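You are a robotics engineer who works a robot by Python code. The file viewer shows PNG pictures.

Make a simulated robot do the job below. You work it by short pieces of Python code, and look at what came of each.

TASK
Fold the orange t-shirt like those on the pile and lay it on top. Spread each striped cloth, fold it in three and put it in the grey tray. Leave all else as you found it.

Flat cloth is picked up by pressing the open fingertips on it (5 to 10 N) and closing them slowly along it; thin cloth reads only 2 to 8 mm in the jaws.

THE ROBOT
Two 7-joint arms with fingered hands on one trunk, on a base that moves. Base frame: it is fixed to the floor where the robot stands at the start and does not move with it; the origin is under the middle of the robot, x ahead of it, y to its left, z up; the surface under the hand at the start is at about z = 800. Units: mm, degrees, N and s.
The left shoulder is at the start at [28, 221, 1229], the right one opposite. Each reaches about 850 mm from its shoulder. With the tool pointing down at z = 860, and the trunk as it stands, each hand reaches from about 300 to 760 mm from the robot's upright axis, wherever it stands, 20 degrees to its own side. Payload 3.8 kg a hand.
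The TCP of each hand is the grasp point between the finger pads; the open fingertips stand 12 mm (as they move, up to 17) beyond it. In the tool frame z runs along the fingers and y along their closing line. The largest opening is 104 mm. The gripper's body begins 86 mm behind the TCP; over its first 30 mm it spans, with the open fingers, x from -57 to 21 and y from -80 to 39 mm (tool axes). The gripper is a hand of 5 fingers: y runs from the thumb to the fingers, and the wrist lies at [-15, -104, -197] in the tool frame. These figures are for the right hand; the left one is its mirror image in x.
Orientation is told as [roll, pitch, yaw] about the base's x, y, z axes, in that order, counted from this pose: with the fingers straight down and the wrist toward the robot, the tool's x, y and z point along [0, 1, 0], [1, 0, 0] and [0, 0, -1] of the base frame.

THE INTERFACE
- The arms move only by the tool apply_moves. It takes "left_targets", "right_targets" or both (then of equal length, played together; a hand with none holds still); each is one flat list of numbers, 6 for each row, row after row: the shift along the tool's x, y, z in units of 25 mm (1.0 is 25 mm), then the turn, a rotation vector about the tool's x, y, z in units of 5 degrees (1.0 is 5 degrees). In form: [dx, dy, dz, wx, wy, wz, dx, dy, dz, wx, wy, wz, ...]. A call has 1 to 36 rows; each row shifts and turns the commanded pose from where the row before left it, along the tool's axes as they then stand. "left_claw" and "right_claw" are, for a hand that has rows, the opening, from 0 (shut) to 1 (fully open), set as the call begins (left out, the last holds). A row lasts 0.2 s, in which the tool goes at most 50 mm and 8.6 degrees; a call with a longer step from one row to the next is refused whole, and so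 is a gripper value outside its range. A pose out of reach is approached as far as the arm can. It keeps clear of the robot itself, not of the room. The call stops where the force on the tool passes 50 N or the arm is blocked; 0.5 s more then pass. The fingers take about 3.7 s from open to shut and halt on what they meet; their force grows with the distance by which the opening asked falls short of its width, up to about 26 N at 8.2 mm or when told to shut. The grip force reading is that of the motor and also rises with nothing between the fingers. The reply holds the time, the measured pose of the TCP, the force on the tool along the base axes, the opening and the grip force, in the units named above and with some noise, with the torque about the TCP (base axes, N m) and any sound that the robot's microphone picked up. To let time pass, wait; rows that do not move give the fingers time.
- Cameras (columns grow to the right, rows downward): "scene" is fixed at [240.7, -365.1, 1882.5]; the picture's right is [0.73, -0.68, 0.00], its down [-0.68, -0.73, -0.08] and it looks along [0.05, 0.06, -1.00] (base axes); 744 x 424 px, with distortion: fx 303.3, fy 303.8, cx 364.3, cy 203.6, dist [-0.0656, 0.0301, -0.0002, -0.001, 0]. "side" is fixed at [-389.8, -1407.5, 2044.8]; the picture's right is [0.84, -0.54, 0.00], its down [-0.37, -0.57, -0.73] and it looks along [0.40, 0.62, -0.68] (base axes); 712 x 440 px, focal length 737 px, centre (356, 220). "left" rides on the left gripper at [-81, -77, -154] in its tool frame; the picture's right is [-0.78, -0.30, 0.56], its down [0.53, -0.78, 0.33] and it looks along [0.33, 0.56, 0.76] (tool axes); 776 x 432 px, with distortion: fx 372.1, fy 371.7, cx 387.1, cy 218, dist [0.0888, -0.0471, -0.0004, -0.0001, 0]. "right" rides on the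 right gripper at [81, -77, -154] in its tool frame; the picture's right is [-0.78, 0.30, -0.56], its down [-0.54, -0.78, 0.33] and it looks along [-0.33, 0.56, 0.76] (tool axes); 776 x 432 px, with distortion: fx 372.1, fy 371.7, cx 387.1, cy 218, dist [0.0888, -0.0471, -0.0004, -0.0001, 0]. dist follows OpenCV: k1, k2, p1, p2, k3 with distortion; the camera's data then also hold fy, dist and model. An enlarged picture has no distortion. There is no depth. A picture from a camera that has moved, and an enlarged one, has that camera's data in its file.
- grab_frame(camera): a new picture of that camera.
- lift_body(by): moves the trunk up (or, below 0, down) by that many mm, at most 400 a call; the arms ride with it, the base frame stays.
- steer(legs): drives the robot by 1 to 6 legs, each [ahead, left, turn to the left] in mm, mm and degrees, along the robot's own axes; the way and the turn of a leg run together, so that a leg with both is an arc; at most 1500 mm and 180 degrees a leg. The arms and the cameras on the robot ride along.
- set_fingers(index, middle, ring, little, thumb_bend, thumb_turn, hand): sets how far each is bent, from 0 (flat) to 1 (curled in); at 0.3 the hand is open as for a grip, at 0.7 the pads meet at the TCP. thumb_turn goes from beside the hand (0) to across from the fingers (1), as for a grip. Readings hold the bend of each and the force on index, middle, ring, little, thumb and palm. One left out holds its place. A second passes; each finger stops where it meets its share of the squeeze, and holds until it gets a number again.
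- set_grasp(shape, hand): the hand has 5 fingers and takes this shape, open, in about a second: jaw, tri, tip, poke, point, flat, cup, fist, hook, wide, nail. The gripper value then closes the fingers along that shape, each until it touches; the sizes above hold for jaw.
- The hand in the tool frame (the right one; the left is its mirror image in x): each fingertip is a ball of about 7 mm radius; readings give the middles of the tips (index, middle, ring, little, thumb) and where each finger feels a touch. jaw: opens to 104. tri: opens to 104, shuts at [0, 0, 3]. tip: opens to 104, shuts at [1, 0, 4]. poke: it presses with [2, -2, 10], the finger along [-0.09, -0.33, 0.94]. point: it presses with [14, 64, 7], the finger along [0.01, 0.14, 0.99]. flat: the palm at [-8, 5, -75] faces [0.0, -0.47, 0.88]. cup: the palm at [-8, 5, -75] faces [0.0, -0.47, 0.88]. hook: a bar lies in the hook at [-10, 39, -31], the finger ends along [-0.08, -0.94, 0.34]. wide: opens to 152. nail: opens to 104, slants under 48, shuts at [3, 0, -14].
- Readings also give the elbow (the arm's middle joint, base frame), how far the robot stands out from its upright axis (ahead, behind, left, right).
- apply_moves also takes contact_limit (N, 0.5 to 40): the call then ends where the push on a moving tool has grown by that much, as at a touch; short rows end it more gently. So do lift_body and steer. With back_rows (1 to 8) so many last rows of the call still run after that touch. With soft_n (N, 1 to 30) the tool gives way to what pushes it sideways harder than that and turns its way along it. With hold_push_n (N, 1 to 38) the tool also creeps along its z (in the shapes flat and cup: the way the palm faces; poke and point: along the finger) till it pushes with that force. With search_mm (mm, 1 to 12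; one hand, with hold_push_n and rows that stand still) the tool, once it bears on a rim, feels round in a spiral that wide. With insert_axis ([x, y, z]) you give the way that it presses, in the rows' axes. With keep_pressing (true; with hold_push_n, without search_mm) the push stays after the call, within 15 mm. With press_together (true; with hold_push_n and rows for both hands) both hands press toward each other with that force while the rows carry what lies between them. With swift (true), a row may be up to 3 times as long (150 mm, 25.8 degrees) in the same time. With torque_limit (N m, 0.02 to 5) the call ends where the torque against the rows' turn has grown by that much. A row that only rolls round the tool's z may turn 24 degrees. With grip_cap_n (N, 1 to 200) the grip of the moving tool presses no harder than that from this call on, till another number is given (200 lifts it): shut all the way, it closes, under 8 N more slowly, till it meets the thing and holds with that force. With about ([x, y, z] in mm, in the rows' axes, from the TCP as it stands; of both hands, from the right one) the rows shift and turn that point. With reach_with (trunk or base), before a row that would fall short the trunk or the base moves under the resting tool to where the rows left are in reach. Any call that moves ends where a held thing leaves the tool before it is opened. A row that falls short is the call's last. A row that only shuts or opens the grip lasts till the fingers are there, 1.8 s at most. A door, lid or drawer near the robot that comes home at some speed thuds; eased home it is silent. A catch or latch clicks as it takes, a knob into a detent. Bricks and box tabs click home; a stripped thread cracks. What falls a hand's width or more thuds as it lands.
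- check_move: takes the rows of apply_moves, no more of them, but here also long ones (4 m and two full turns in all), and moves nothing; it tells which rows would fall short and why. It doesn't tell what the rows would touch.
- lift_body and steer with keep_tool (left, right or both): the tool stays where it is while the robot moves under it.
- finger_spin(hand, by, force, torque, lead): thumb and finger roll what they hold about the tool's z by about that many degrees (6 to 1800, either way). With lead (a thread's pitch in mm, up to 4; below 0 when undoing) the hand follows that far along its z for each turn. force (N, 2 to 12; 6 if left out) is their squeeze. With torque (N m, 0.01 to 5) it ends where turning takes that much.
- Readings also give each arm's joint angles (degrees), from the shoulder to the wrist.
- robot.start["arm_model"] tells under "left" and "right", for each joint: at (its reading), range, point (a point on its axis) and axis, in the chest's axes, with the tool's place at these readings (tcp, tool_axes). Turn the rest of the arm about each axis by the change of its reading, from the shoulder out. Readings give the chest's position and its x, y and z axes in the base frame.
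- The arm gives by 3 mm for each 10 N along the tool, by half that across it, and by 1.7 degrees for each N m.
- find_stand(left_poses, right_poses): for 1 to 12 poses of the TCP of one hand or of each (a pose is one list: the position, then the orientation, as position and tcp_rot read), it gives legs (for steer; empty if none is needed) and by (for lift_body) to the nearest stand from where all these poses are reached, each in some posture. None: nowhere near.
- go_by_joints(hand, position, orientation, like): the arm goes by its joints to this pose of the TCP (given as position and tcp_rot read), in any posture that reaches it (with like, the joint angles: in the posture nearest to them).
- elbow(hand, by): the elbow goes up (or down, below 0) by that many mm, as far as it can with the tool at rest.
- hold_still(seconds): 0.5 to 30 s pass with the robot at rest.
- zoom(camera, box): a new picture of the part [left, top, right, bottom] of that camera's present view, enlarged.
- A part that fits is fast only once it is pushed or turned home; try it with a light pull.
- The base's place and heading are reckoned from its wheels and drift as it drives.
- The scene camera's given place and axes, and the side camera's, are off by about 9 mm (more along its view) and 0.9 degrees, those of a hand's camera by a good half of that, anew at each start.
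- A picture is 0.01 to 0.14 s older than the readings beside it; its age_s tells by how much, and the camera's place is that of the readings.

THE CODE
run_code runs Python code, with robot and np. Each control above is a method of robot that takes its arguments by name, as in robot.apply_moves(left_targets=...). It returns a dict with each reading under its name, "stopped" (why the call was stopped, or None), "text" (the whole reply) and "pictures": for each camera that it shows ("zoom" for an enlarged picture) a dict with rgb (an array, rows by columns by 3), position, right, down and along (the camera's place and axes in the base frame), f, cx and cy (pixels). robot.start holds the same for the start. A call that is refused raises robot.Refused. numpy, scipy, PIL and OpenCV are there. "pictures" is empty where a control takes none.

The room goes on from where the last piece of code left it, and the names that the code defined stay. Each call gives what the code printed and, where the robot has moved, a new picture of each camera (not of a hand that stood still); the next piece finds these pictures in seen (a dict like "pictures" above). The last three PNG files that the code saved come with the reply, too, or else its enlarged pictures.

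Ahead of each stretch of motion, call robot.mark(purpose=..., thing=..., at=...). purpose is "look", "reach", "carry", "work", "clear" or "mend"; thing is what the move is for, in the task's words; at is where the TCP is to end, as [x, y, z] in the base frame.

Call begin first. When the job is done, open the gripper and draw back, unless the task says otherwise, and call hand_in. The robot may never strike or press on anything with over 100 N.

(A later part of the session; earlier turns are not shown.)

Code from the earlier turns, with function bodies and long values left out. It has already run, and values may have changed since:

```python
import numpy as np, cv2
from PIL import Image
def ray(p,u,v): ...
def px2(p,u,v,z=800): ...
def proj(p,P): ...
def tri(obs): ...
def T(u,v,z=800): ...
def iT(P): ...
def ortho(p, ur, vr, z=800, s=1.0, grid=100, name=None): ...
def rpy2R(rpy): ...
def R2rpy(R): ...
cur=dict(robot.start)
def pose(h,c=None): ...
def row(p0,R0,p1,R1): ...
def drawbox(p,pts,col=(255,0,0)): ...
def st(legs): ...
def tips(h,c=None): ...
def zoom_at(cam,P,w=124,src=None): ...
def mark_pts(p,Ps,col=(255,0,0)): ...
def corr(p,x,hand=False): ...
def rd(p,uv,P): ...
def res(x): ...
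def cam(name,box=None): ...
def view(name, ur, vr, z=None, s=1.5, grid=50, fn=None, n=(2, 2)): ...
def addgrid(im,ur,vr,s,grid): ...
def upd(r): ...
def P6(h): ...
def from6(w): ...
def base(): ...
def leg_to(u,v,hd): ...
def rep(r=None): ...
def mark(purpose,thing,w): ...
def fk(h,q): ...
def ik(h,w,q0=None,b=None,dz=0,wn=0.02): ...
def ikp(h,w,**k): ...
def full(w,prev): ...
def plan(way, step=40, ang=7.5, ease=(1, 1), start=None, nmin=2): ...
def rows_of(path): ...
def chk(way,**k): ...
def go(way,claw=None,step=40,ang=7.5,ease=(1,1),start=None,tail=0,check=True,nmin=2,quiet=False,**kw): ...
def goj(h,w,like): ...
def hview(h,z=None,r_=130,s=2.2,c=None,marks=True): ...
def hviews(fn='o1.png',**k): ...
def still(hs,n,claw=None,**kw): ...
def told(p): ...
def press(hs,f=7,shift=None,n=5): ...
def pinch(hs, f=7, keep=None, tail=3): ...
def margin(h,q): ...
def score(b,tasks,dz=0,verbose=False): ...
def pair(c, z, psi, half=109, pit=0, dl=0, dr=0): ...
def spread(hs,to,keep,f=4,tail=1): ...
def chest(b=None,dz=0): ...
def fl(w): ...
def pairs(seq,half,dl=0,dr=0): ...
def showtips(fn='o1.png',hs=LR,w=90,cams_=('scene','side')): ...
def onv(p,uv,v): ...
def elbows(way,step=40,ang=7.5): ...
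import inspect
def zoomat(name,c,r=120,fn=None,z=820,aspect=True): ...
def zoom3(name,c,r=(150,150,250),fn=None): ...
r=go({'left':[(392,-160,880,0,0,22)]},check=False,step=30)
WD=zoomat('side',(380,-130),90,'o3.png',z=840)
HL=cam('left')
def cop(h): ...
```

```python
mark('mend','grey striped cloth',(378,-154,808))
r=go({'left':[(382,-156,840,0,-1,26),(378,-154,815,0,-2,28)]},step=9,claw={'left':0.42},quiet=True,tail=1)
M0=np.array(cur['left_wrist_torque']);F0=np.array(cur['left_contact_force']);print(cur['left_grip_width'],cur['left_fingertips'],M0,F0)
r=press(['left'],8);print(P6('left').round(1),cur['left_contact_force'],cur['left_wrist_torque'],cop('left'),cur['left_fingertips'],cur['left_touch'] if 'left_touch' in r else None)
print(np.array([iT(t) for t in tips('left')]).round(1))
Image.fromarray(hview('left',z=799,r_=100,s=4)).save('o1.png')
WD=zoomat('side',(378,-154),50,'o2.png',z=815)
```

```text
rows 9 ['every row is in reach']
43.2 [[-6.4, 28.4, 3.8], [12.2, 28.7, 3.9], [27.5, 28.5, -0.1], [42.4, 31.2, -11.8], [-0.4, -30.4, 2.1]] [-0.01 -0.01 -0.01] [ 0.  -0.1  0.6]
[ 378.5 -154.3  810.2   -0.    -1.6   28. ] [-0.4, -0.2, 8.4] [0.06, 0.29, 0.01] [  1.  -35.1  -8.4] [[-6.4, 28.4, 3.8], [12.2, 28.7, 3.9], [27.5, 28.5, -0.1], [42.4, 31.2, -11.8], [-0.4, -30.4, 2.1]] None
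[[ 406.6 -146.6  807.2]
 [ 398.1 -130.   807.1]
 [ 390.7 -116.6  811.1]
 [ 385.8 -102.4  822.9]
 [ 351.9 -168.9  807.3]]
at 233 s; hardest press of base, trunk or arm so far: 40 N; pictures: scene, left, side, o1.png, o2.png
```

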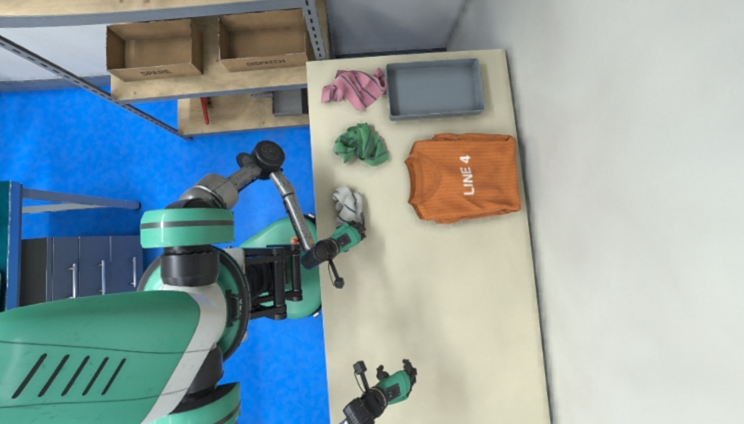

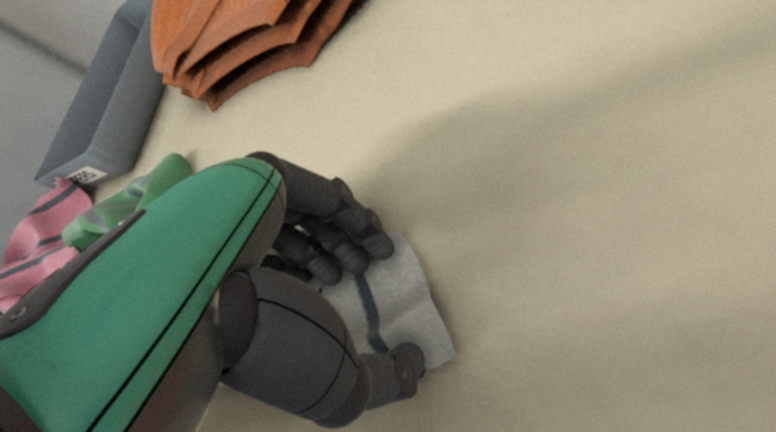

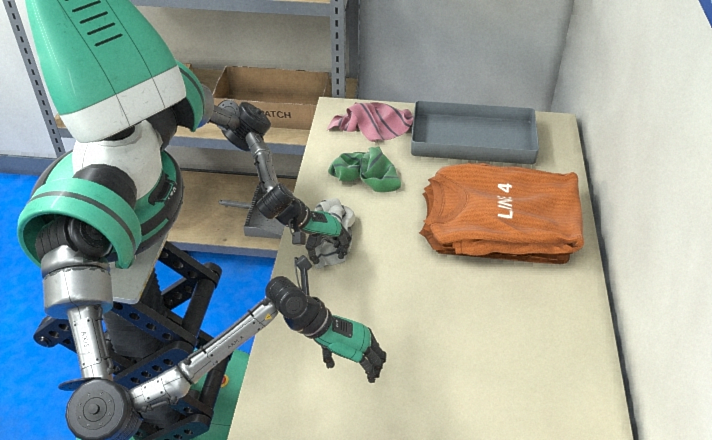

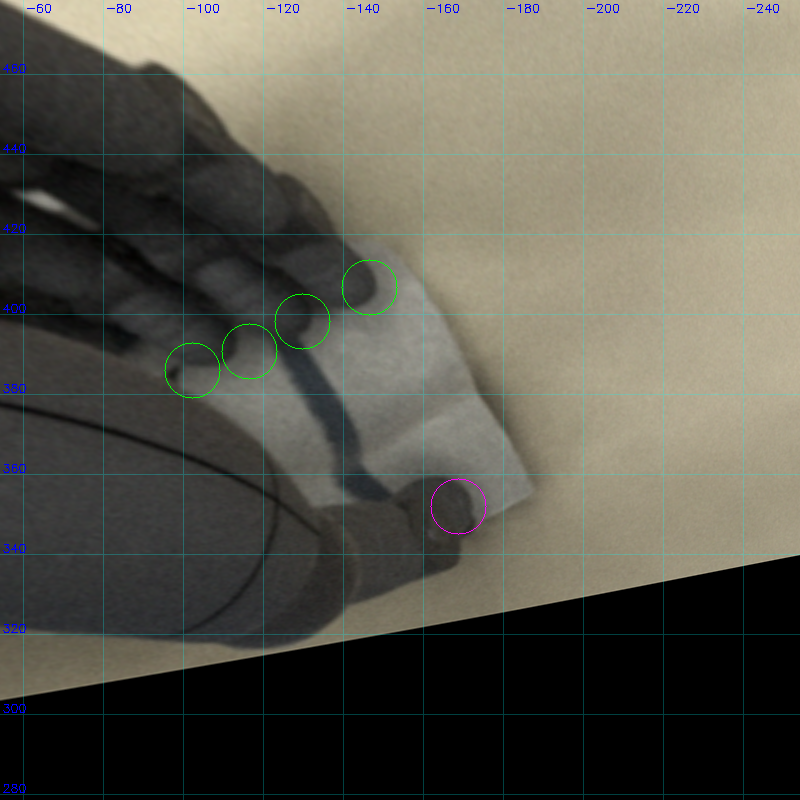

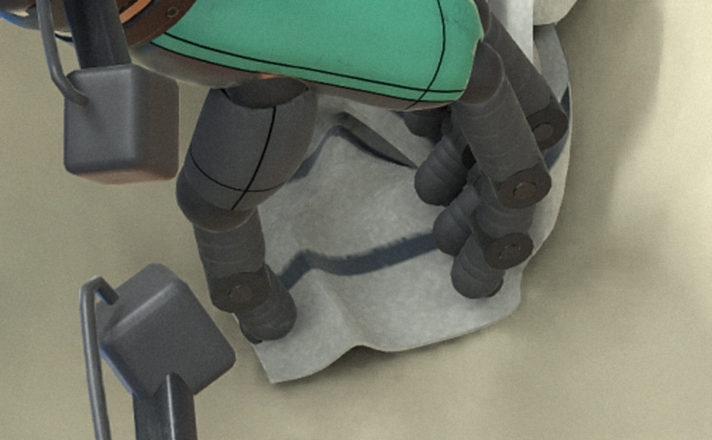

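```python
def tilt(hs,deg,f=8,n=2):
    # deg>0: fingers go down, thumb up
    a={h+'_targets':[0,0,0,float(deg[h]/5),0,0]+[0.]*6*n for h in hs}
    return upd(robot.apply_moves(**a,hold_push_n=f))
for k in range(4):
    r=tilt(['left'],{'left':1.6});c=cop('left');print(P6('left').round(1),cur['left_contact_force'],cur['left_wrist_torque'],c)
    if c is not None and c[1]>-15: break
WD=zoomat('side',(378,-154),50,'o2.png',z=815)
```

```text
[ 3.785e+02 -1.540e+02  8.100e+02  0.000e+00 -4.000e-01  2.800e+01] [0.5, 0.5, 8.6] [0.06, 0.17, 0.0] [  2.4 -21.3  -8.6]
[ 3.789e+02 -1.543e+02  8.100e+02  0.000e+00  8.000e-01  2.810e+01] [0.7, -1.1, 6.1] [-0.03, -0.16, 0.0] [ 1.7 25.2 -6.1]
at 236 s; hardest press of base, trunk or arm so far: 40 N; pictures: scene, side, o2.png
```

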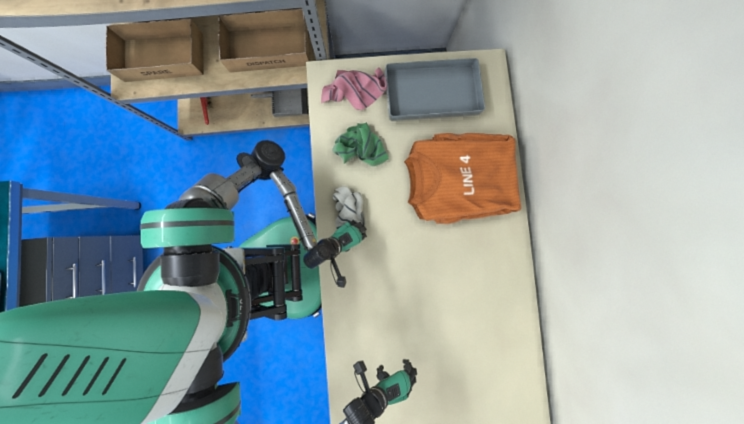

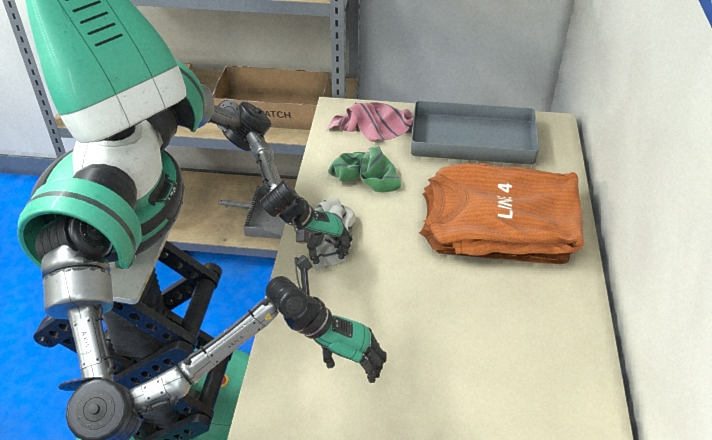

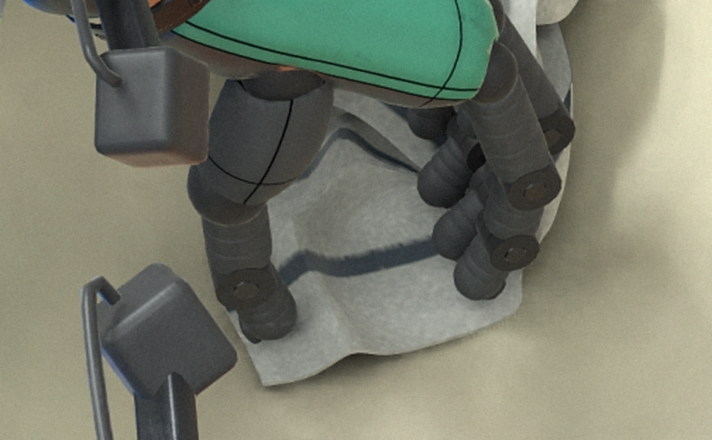

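```python
mark('mend','grey striped cloth',(378,-154,809))
r=tilt(['left'],{'left':-0.9},f=9);print(P6('left').round(1),cop('left'))
ims=[]
for c in (0.33,0.24,0.15):
    r=still(['left'],2,claw={'left':c},hold_push_n=9)
    print(P6('left').round(1),cur['left_grip_width'],cur['left_grip_force'],cop('left'),cur['left_fingertips'])
    ims.append(zoomat('side',(378,-154),40,None,z=815)['rgb'])
Image.fromarray(np.vstack(ims)).save('o2.png')
Image.fromarray(cam('left',[300,200,520,420])['rgb']).save('o1.png')
```

```text
[ 3.787e+02 -1.545e+02  8.099e+02 -2.000e-01  1.000e-01  2.820e+01] [-5.1 21.8 -9.1]
[ 3.796e+02 -1.535e+02  8.080e+02 -1.000e-01  4.000e-01  2.820e+01] 22.4 2.8 [-0.6  4.2 -6.5] [[-6.7, 13.5, 1.5], [11.2, 16.5, 2.0], [27.3, 14.5, 0.0], [42.6, 16.7, -12.1], [-0.6, -10.2, -0.1]]
[ 3.789e+02 -1.541e+02  8.091e+02 -2.000e-01  4.000e-01  2.810e+01] 24.8 0.0 [ -5.3   6.2 -11. ] [[-5.6, 17.9, 3.1], [10.8, 19.5, 2.8], [26.7, 21.3, -0.5], [42.6, 21.7, -12.0], [0.0, -19.9, 2.7]]
[ 3.788e+02 -1.541e+02  8.086e+02 -2.000e-01  4.000e-01  2.820e+01] 12.5 5.3 [-9.2  4.5 -8.2] [[-5.4, 10.3, 3.6], [11.2, 10.4, 2.2], [26.2, 10.2, -0.2], [42.6, 11.5, -12.1], [-1.2, -4.1, 0.0]]
at 240 s; hardest press of base, trunk or arm so far: 40 N; pictures: scene, left, side, o2.png, o1.png
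```

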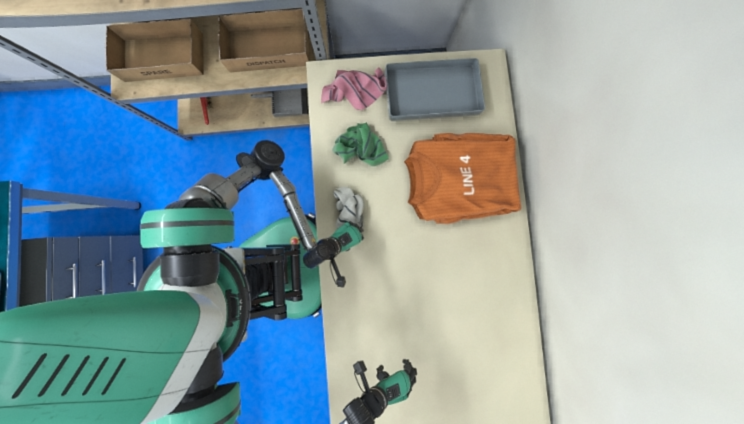

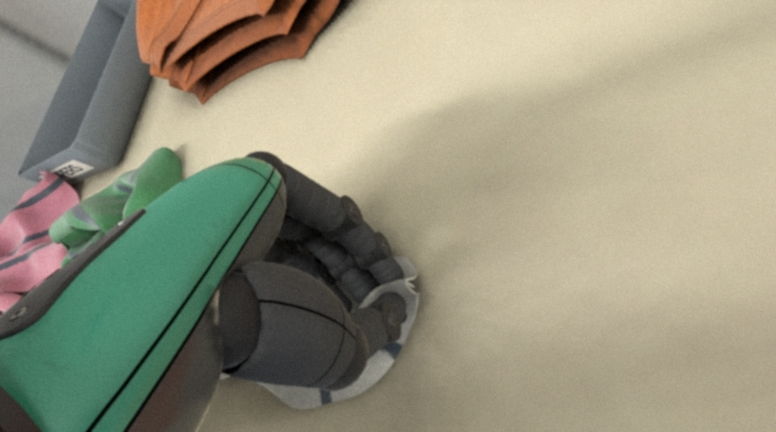

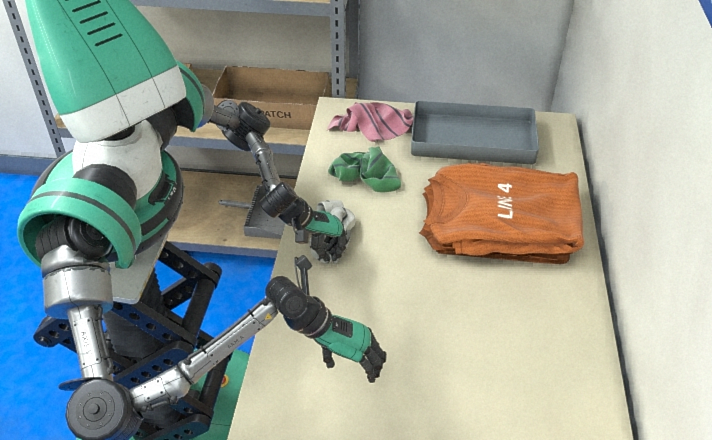

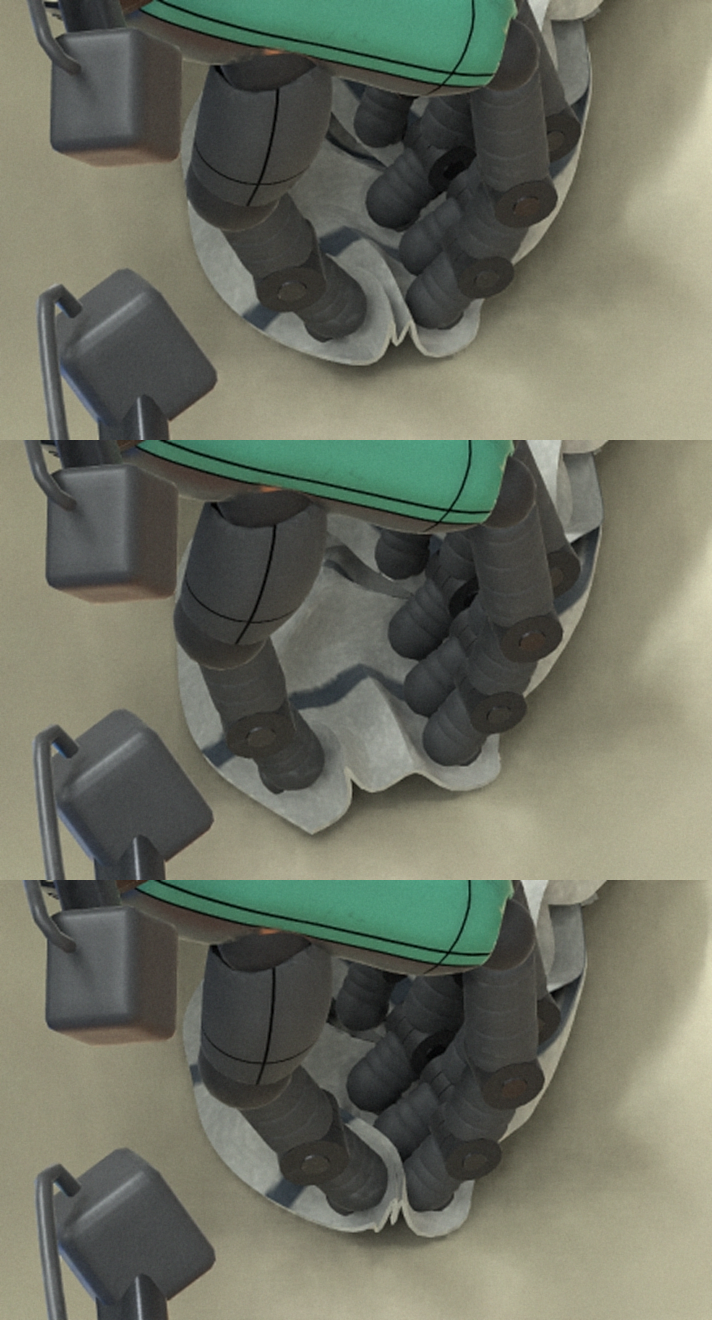

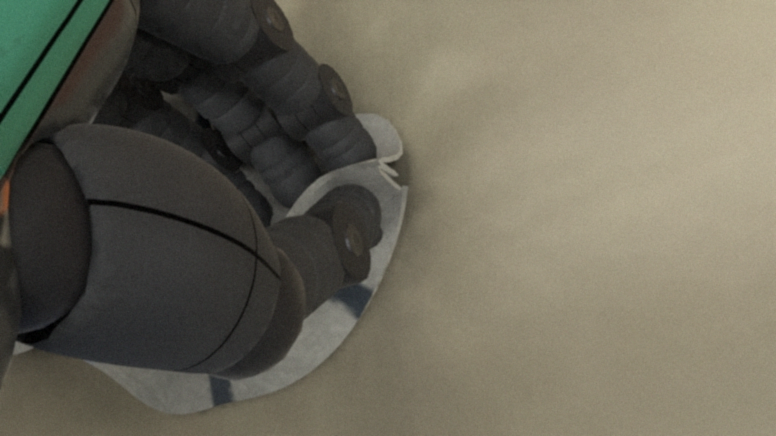

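```python
r=still(['left'],4,claw={'left':0},hold_push_n=6)
print(P6('left').round(1),cur['left_grip_width'],cur['left_grip_force'],cop('left'),cur['left_fingertips'])
a=zoomat('side',(378,-154),40,None,z=815)['rgb']
mark('work','grey striped cloth',(386,-160,860))
r=go({'left':[(386,-160,860,0,0,24)]},check=False,step=20);print(cur['left_fingertips'])
b=zoomat('side',(378,-154),50,None,z=850)['rgb']
Image.fromarray(np.vstack([a,b])).save('o2.png')
```

```text
[ 3.785e+02 -1.535e+02  8.091e+02 -2.000e-01  4.000e-01  2.820e+01] 5.6 25.9 [-7.7  4.3 -6.2] [[-6.6, 10.4, 2.7], [10.9, 6.8, 2.4], [26.9, 3.5, -0.2], [42.8, 7.1, -11.7], [-2.1, -3.7, 0.8]]
stopped: None | t 243.0 []
left [385.6, -161.0, 856.5, 0.1, 0.1, 23.6] F [0.6, 0.0, -0.6] w 1.0 g 25.8 ff [0.1, 0.1, 0.1, 0.0, 0.1, 0.0] q [38, 42, -55, 131, 13, -105, 83] el [153.0, 103.0, 981.0]
right [485.0, -540.1, 938.9, 0.3, -0.1, 4.4] F [0.1, 0.4, 0.1] w 57.4 g 0.0 ff [0.0, 0.0, 0.1, 0.0, 0.1, 0.1] q [42, 59, -34, 118, 48, -77, 37] el [128.0, -757.0, 1052.0]
base [-27.4, -291.4, -0.5] chest [-24.0, -294.0, 1177.0] tilt 6.5
[[-11.6, 9.9, 4.2], [11.4, 5.7, 2.9], [27.2, 3.1, 0.5], [42.5, 4.6, -12.3], [-3.3, -2.4, 0.9]]
at 243 s; hardest press of base, trunk or arm so far: 40 N; pictures: scene, left, side, o2.png
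```

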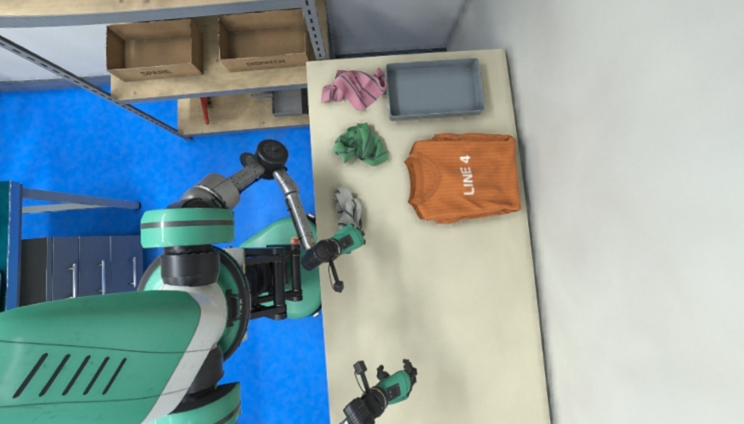

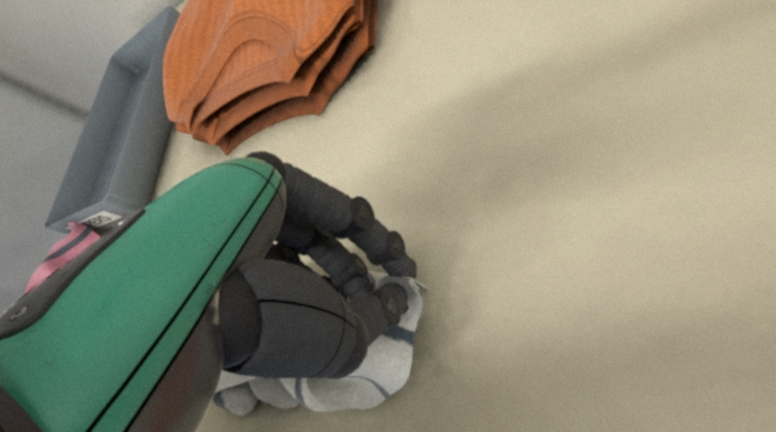

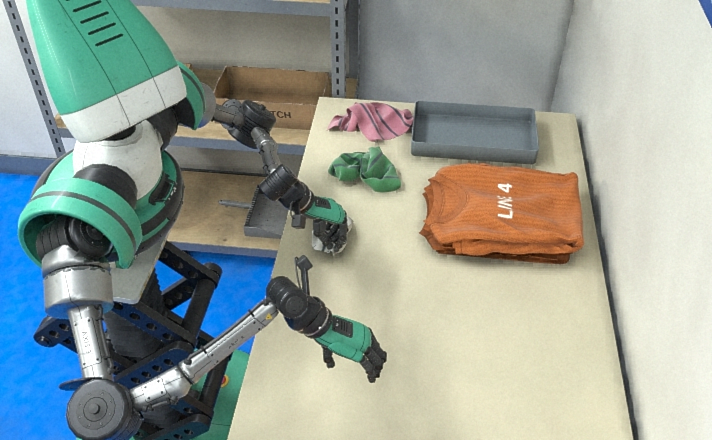

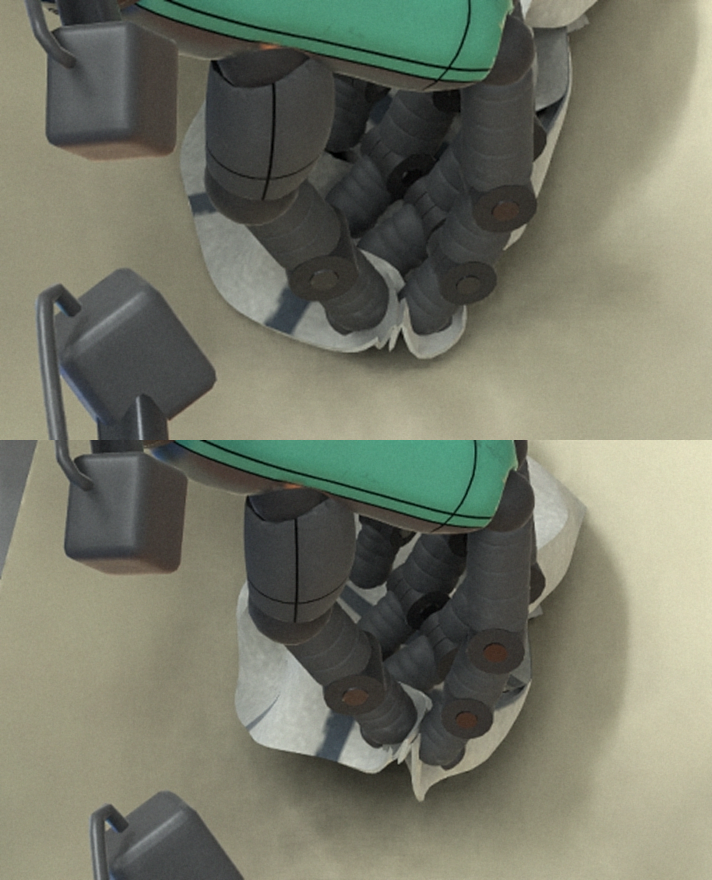

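```python
mark('work','grey striped cloth',(560,-290,1240))
r=go({'left':[(400,-170,930,0,-3,18),(460,-215,1070,0,-20,-2),(560,-290,1240,0,-45,-30)]},step=35)
WD=zoom3('side',(560,-290,1020),(60,60,230),'o1.png');WS=zoom3('scene',(560,-290,1020),(100,100,200),'o2.png')
```

```text
rows 15 ['every row is in reach']
stopped: None | t 246.6 []
left [560.9, -290.9, 1239.8, 0.0, -44.8, -29.8] F [-0.2, 1.6, 0.2] w 0.0 g 26.0 ff [0.0, 0.0, 0.0, 0.1, 0.0, 0.1] q [74, 29, -40, 111, 35, -62, 33] el [271.0, 50.0, 1090.0]
right [485.0, -540.2, 938.8, 0.3, -0.1, 4.4] F [-0.2, 0.0, 0.1] w 57.4 g 0.0 ff [0.1, 0.1, 0.0, 0.0, 0.0, 0.0] q [42, 59, -34, 118, 48, -77, 37] el [128.0, -757.0, 1052.0]
base [-27.4, -291.4, -0.5] chest [-24.0, -294.0, 1177.0] tilt 6.6
at 247 s; hardest press of base, trunk or arm so far: 40 N; pictures: scene, left, side, o1.png, o2.png
```

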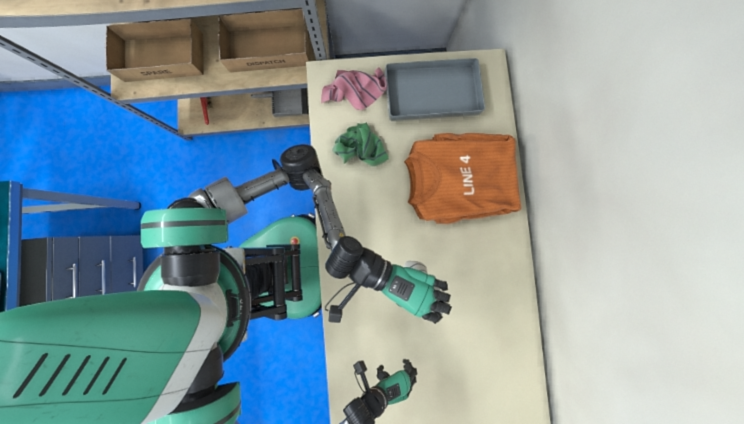

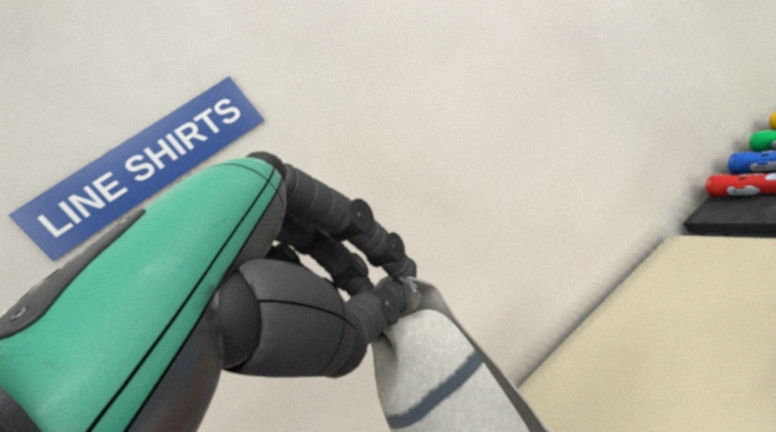

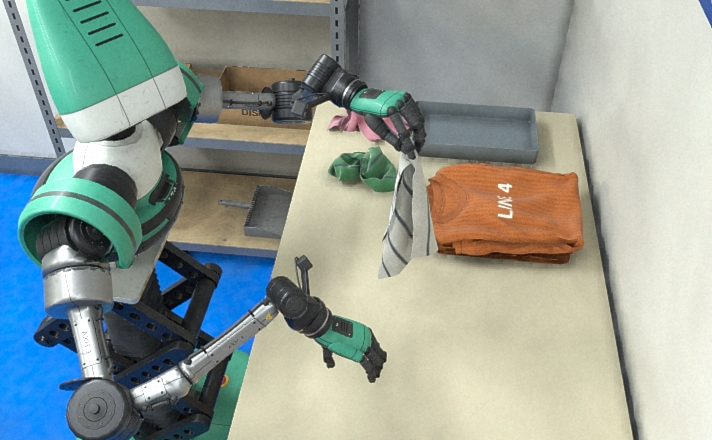

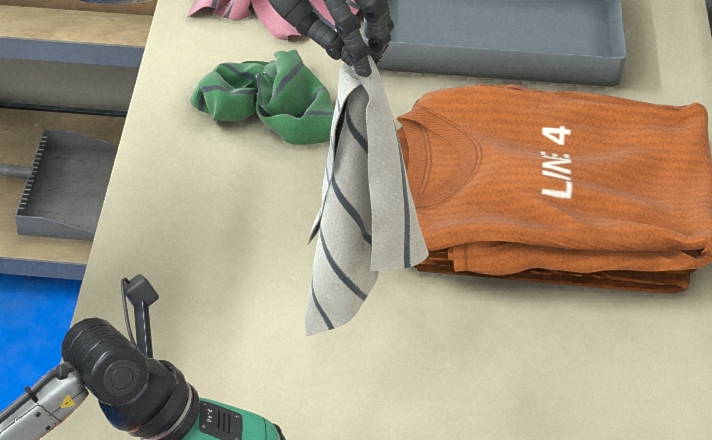

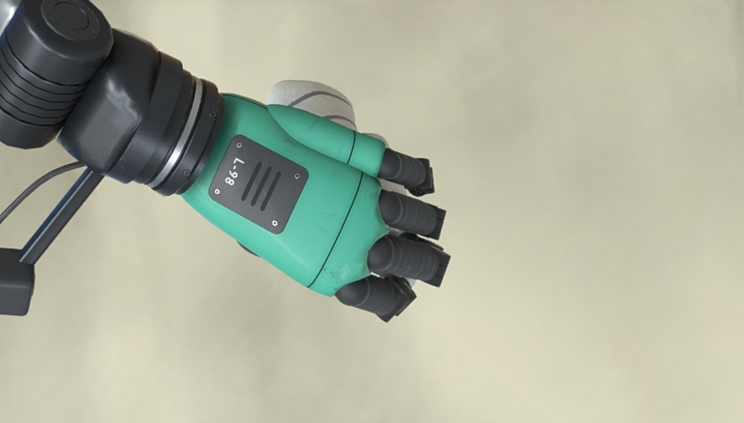

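```python
pw=told(WD)
for nm,px in [('grip',(364,72)),('corner',(371,270)),('side',(427,260)),('low',(307,335)),('other',(309,244))]:
    print(nm,[np.round(onv(pw,px,v)).tolist() for v in (-350,-320,-290,-260,-230)])
for yaw in (-90,-70,-50):
    for roll in (90,70):
        ikp('right',(560,-320,1000,roll,0,yaw))
ikp('right',(450,-330,1000,80,0,-80))
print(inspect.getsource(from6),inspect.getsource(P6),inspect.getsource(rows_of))
```

```text
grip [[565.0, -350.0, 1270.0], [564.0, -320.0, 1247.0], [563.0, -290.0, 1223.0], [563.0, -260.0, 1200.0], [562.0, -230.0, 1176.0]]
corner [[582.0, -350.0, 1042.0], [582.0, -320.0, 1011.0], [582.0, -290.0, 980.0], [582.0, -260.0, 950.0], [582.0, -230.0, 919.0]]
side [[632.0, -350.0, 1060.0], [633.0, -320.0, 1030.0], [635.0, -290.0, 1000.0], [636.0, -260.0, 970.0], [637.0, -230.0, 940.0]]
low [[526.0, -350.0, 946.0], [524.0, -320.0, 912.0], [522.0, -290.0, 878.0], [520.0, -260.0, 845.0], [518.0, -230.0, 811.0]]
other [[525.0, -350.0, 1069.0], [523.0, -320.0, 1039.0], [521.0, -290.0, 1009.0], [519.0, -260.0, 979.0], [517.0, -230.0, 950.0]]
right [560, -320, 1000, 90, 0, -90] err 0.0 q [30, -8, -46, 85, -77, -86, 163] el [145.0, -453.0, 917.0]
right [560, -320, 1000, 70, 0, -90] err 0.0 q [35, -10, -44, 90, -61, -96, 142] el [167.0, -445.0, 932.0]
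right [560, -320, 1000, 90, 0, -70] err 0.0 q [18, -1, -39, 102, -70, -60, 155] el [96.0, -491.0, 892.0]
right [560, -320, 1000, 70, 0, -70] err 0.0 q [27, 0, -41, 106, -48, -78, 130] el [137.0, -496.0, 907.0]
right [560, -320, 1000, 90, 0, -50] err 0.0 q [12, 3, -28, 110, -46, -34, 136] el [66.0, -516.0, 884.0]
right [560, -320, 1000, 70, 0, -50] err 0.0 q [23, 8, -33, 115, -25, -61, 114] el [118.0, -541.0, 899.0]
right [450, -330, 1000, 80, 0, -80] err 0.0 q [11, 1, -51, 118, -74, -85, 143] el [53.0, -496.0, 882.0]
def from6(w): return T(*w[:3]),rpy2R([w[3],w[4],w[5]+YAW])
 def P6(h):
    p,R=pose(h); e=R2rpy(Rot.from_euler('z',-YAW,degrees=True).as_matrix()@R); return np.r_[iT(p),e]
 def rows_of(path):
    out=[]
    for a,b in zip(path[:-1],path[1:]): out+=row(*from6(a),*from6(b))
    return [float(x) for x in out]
at 247 s; hardest press of base, trunk or arm so far: 40 N; pictures: none, as the robot has not moved
```

```python
mark('reach','grey striped cloth',(575,-315,1005))
way={'left':[(565,-290,1245,0,-45,-22),(570,-290,1250,0,-45,-12)],'right':[(480,-480,985,35,0,-20),(490,-400,1015,78,0,-52)]}
elbows(way)
r=go(way,claw={'right':0.5},tail=3)
WD=zoom3('side',(560,-300,1040),(60,60,200),'o1.png');HR=cam('right');Image.fromarray(HR['rgb']).save('o2.png')
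```

```text
left elbow v max 49.0 v min 8.0 z min 1090.0 last [290.0, 8.0, 1102.0]
right elbow v max -701.0 v min -779.0 z min 959.0 last [91.0, -701.0, 959.0]
rows 15 ['every row is in reach']
stopped: None | t 250.9 []
left [570.4, -289.4, 1249.8, 0.5, -44.9, -12.3] F [-0.3, 1.7, 0.1] w 0.0 g 25.7 ff [0.1, 0.1, 0.0, 0.1, 0.0, 0.0] q [78, 21, -45, 109, 15, -79, 45] el [290.0, 11.0, 1106.0]
right [489.7, -400.0, 1015.6, 77.9, -0.1, -51.9] F [-0.3, 0.6, 0.3] w 51.8 g 0.1 ff [0.1, 0.0, 0.1, 0.0, 0.1, 0.0] q [5, 22, -25, 134, -26, -55, 123] el [33.0, -615.0, 897.0]
base [-27.4, -291.4, -0.5] chest [-24.0, -294.0, 1177.0] tilt 6.5
at 251 s; hardest press of base, trunk or arm so far: 40 N; pictures: scene, right, left, side, o1.png, o2.png
```

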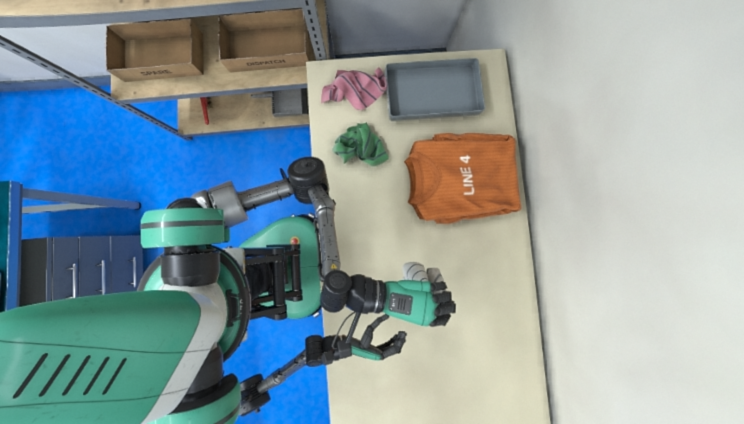

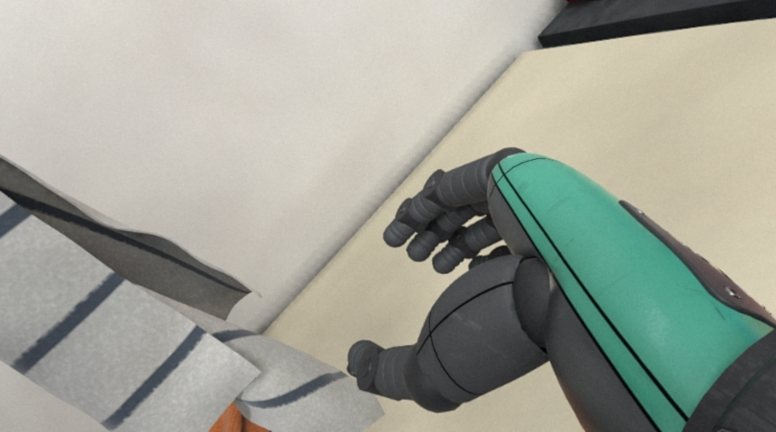

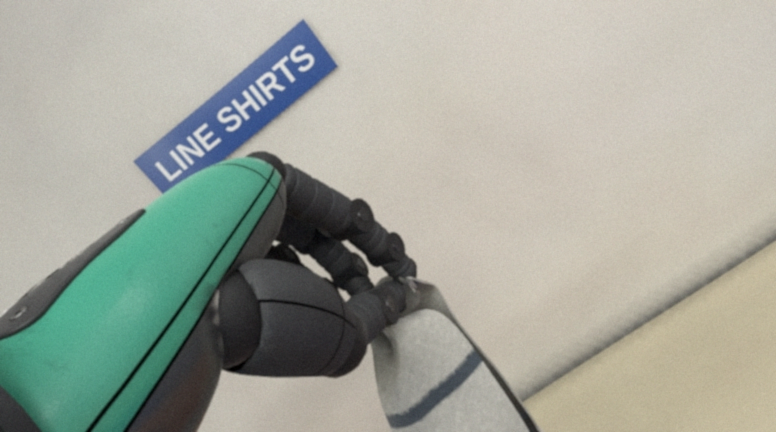

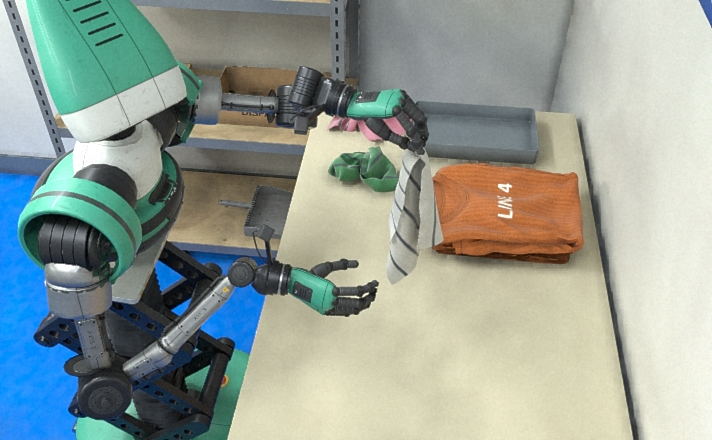

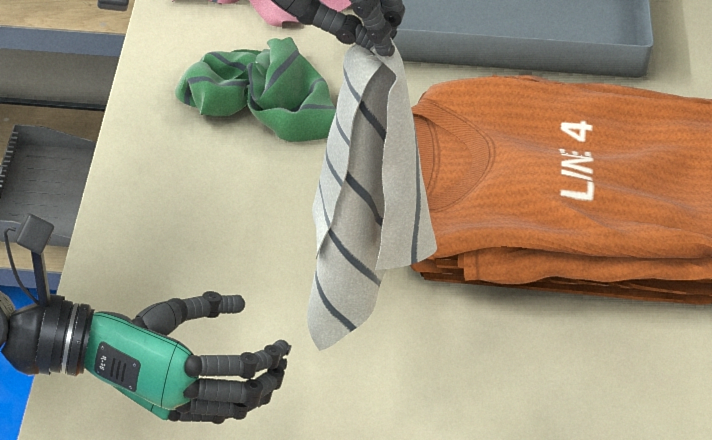

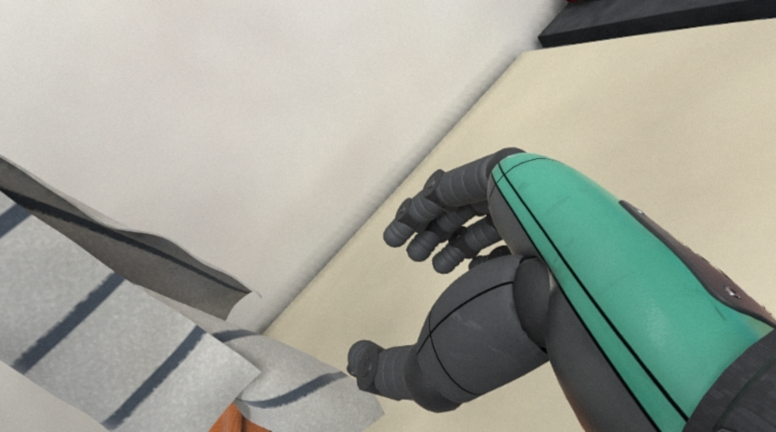

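```python
pw=told(WD)
HZ=cam('right',[120,200,420,400]);Image.fromarray(HZ['rgb']).save('o1.png')
WZ=zoom3('side',(590,-300,1020),(50,50,60),'o2.png')
for nm,a,b in [('corner',(376,270),(261,296)),('stripe',(414,264),(226,318)),('low',(320,350),(384,413)),('other',(314,210),(261,373)),('other2',(318,245),(261,373))]:
    X,e=tri([(pw,*a),(HR,*b)]);print(nm,iT(X).round(1),np.round(e,1))
print('thumb,index in side',proj(pw,tips('right')).round())
```

```text
corner [ 583.6 -327.7 1026.3] [2.4 2.4]
stripe [ 615.6 -293.6 1015.7] [6.5 6.5]
low [ 537.9 -320.4  910.6] [2.7 2.7]
other [ 525.7 -298.2 1033.8] [23.6 23.6]
other2 [ 531.9 -304.5 1018.9] [8.7 8.7]
thumb,index in side [[284. 354.]
 [279. 368.]
 [273. 385.]
 [258. 405.]
 [238. 309.]]
at 251 s; hardest press of base, trunk or arm so far: 40 N; pictures: o1.png, o2.png
```

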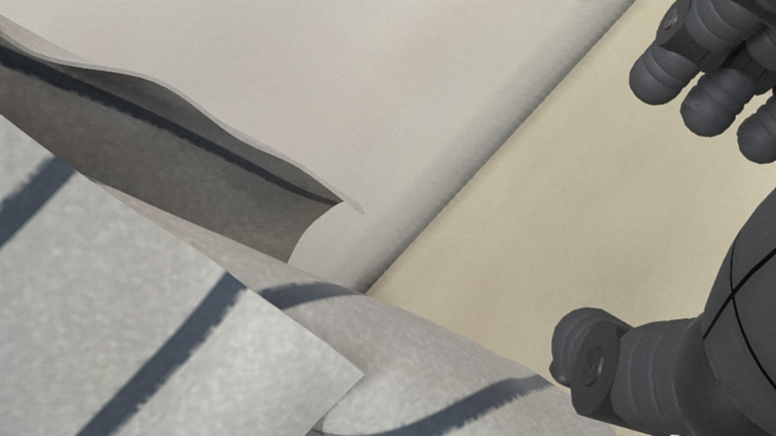

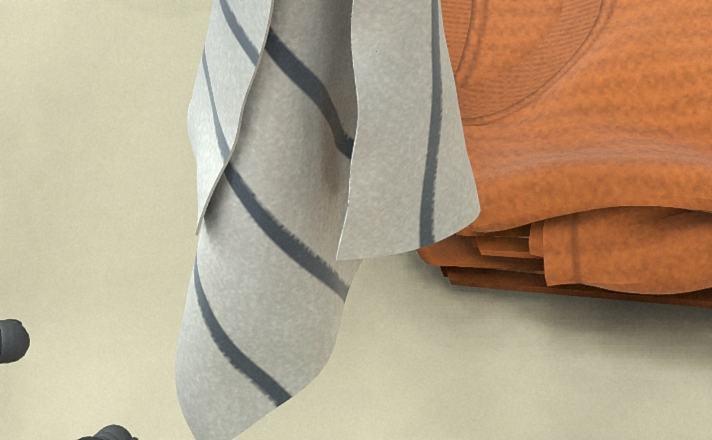

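```python
pz=told(WZ)
for nm,a,b in [('corner',(337,259),(363,212)),('stripe',(426,245),(340,203)),('turn',(479,213),(290,258)),('other',(199,232),(364,375)),('ostripe',(228,165),(236,280))]:
    X,e=tri([(pz,*a),(HZ,*b)]);print(nm,iT(X).round(1),np.round(e,1))
# body's right outline seen from the hand camera
for b in [(365,292),(460,335),(550,380),(245,255)]:
    print(b,[np.round(iT(ray(HZ,*b)[0]+t*ray(HZ,*b)[1])).tolist() for t in (220,250,280)])
print(proj(pz,tips('right')).round())
```

```text
corner [ 583.5 -327.1 1026.1] [2.9 2.9]
stripe [ 615.4 -313.  1022. ] [3.4 3.4]
turn [ 634.7 -279.6 1012.1] [0.3 0.3]
other [ 532.3 -308.3 1015.1] [3.2 3.2]
ostripe [ 542.1 -311.1 1055.7] [1.3 1.3]
(365, 292) [[517.0, -338.0, 1038.0], [541.0, -326.0, 1025.0], [566.0, -315.0, 1013.0]]
(460, 335) [[507.0, -345.0, 1015.0], [530.0, -334.0, 1000.0], [554.0, -324.0, 984.0]]
(550, 380) [[495.0, -352.0, 995.0], [517.0, -342.0, 976.0], [538.0, -333.0, 958.0]]
(245, 255) [[523.0, -329.0, 1064.0], [549.0, -316.0, 1055.0], [574.0, -303.0, 1046.0]]
[[120. 459.]
 [109. 492.]
 [ 94. 531.]
 [ 60. 578.]
 [ 12. 353.]]
at 251 s; hardest press of base, trunk or arm so far: 40 N; pictures: none, as the robot has not moved
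```

```python
mark('reach','grey striped cloth',(604,-324,1043))
r=go({'right':[(540,-386,1040,82,0,-47),(585,-342,1043,84,0,-46)]},claw={'right':0.46},step=25)
HZ=cam('right',[220,150,520,400]);Image.fromarray(HZ['rgb']).save('o1.png')
WZ=zoom3('side',(590,-320,1040),(50,50,60),'o2.png')
```

```text
rows 7 ['every row is in reach']
stopped: None | t 252.7 []
left [570.4, -289.2, 1249.9, 0.4, -44.9, -12.3] F [-0.2, 1.5, 0.3] w 0.0 g 25.9 ff [0.0, 0.1, 0.0, 0.0, 0.1, 0.0] q [79, 21, -45, 109, 15, -79, 45] el [290.0, 11.0, 1105.0]
right [585.9, -342.0, 1043.4, 84.1, 0.1, -46.2] F [-0.3, 0.4, 0.3] w 47.9 g 0.1 ff [0.1, 0.0, 0.0, 0.0, 0.1, 0.0] q [24, 13, -28, 113, -21, -45, 124] el [125.0, -570.0, 906.0]
base [-27.4, -291.4, -0.5] chest [-24.0, -294.0, 1176.0] tilt 6.6
at 253 s; hardest press of base, trunk or arm so far: 40 N; pictures: scene, right, side, o1.png, o2.png
```

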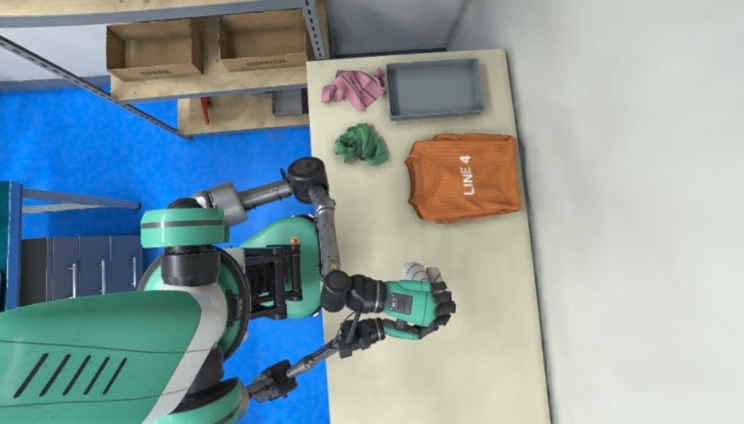

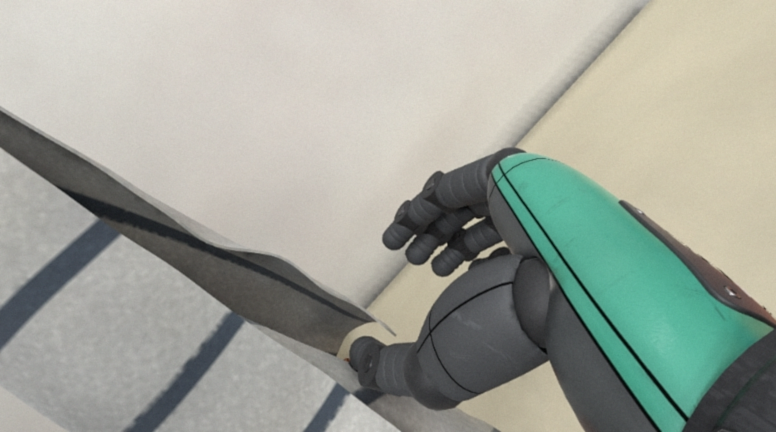

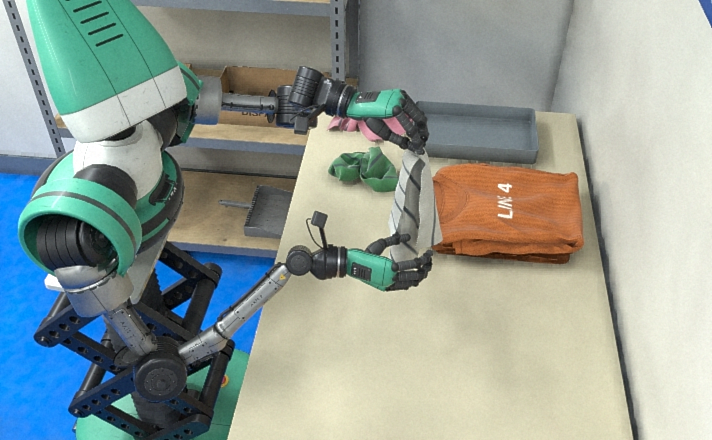

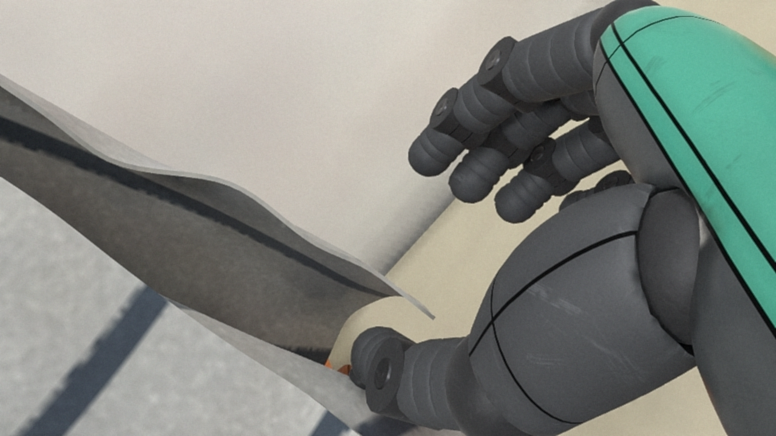

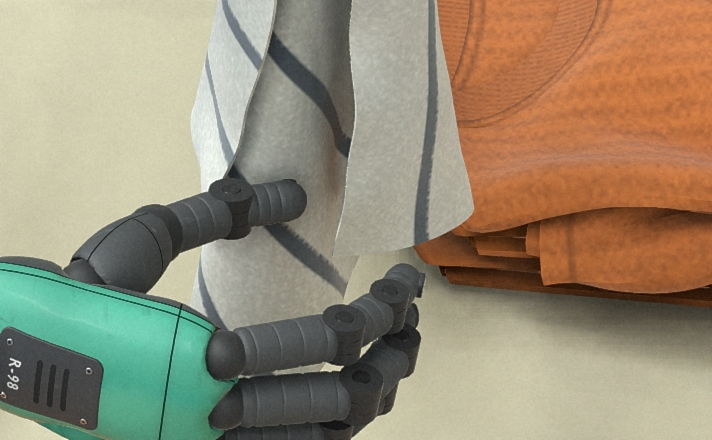

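```python
X,e=tri([(told(WZ),335,255),(HZ,435,318)]);E=iT(X);print(E,e)
tg=(E[0]+21,E[1]+5,E[2]+17,84,0,-48);print(tg)
mark('reach','grey striped cloth',tg)
r=go({'right':[tg]},step=20,quiet=True)
r=still(['right'],3,claw={'right':0});rep(r)
HZ=cam('right',[220,150,520,400]);Image.fromarray(HZ['rgb']).save('o1.png')
WZ=zoom3('side',(590,-320,1040),(50,50,60),'o2.png')
```

```text
[ 581.83257479 -327.46458813 1027.89315714] [3.3123528037107226, 3.312352803710708]
(np.float64(602.8325747900623), np.float64(-322.464588132575), np.float64(1044.8931571444493), 84, 0, -48)
rows 3 ['every row is in reach']
stopped: None | t 257.0 []
left [570.4, -289.2, 1249.7, 0.4, -44.8, -12.3] F [-0.3, 1.7, 0.4] w 0.0 g 25.5 ff [0.0, 0.1, 0.0, 0.1, 0.0, 0.1] q [78, 21, -45, 109, 15, -79, 45] el [290.0, 11.0, 1106.0]
right [602.3, -322.7, 1044.3, 84.2, 0.1, -48.1] F [-0.4, 0.5, 0.5] w 0.0 g 26.2 ff [0.1, 0.0, 0.0, 0.0, 0.1, 0.0] q [30, 12, -33, 108, -26, -48, 130] el [149.0, -564.0, 917.0]
base [-27.4, -291.4, -0.5] chest [-24.0, -294.0, 1177.0] tilt 6.5
at 257 s; hardest press of base, trunk or arm so far: 40 N; pictures: scene, right, side, o1.png, o2.png
```

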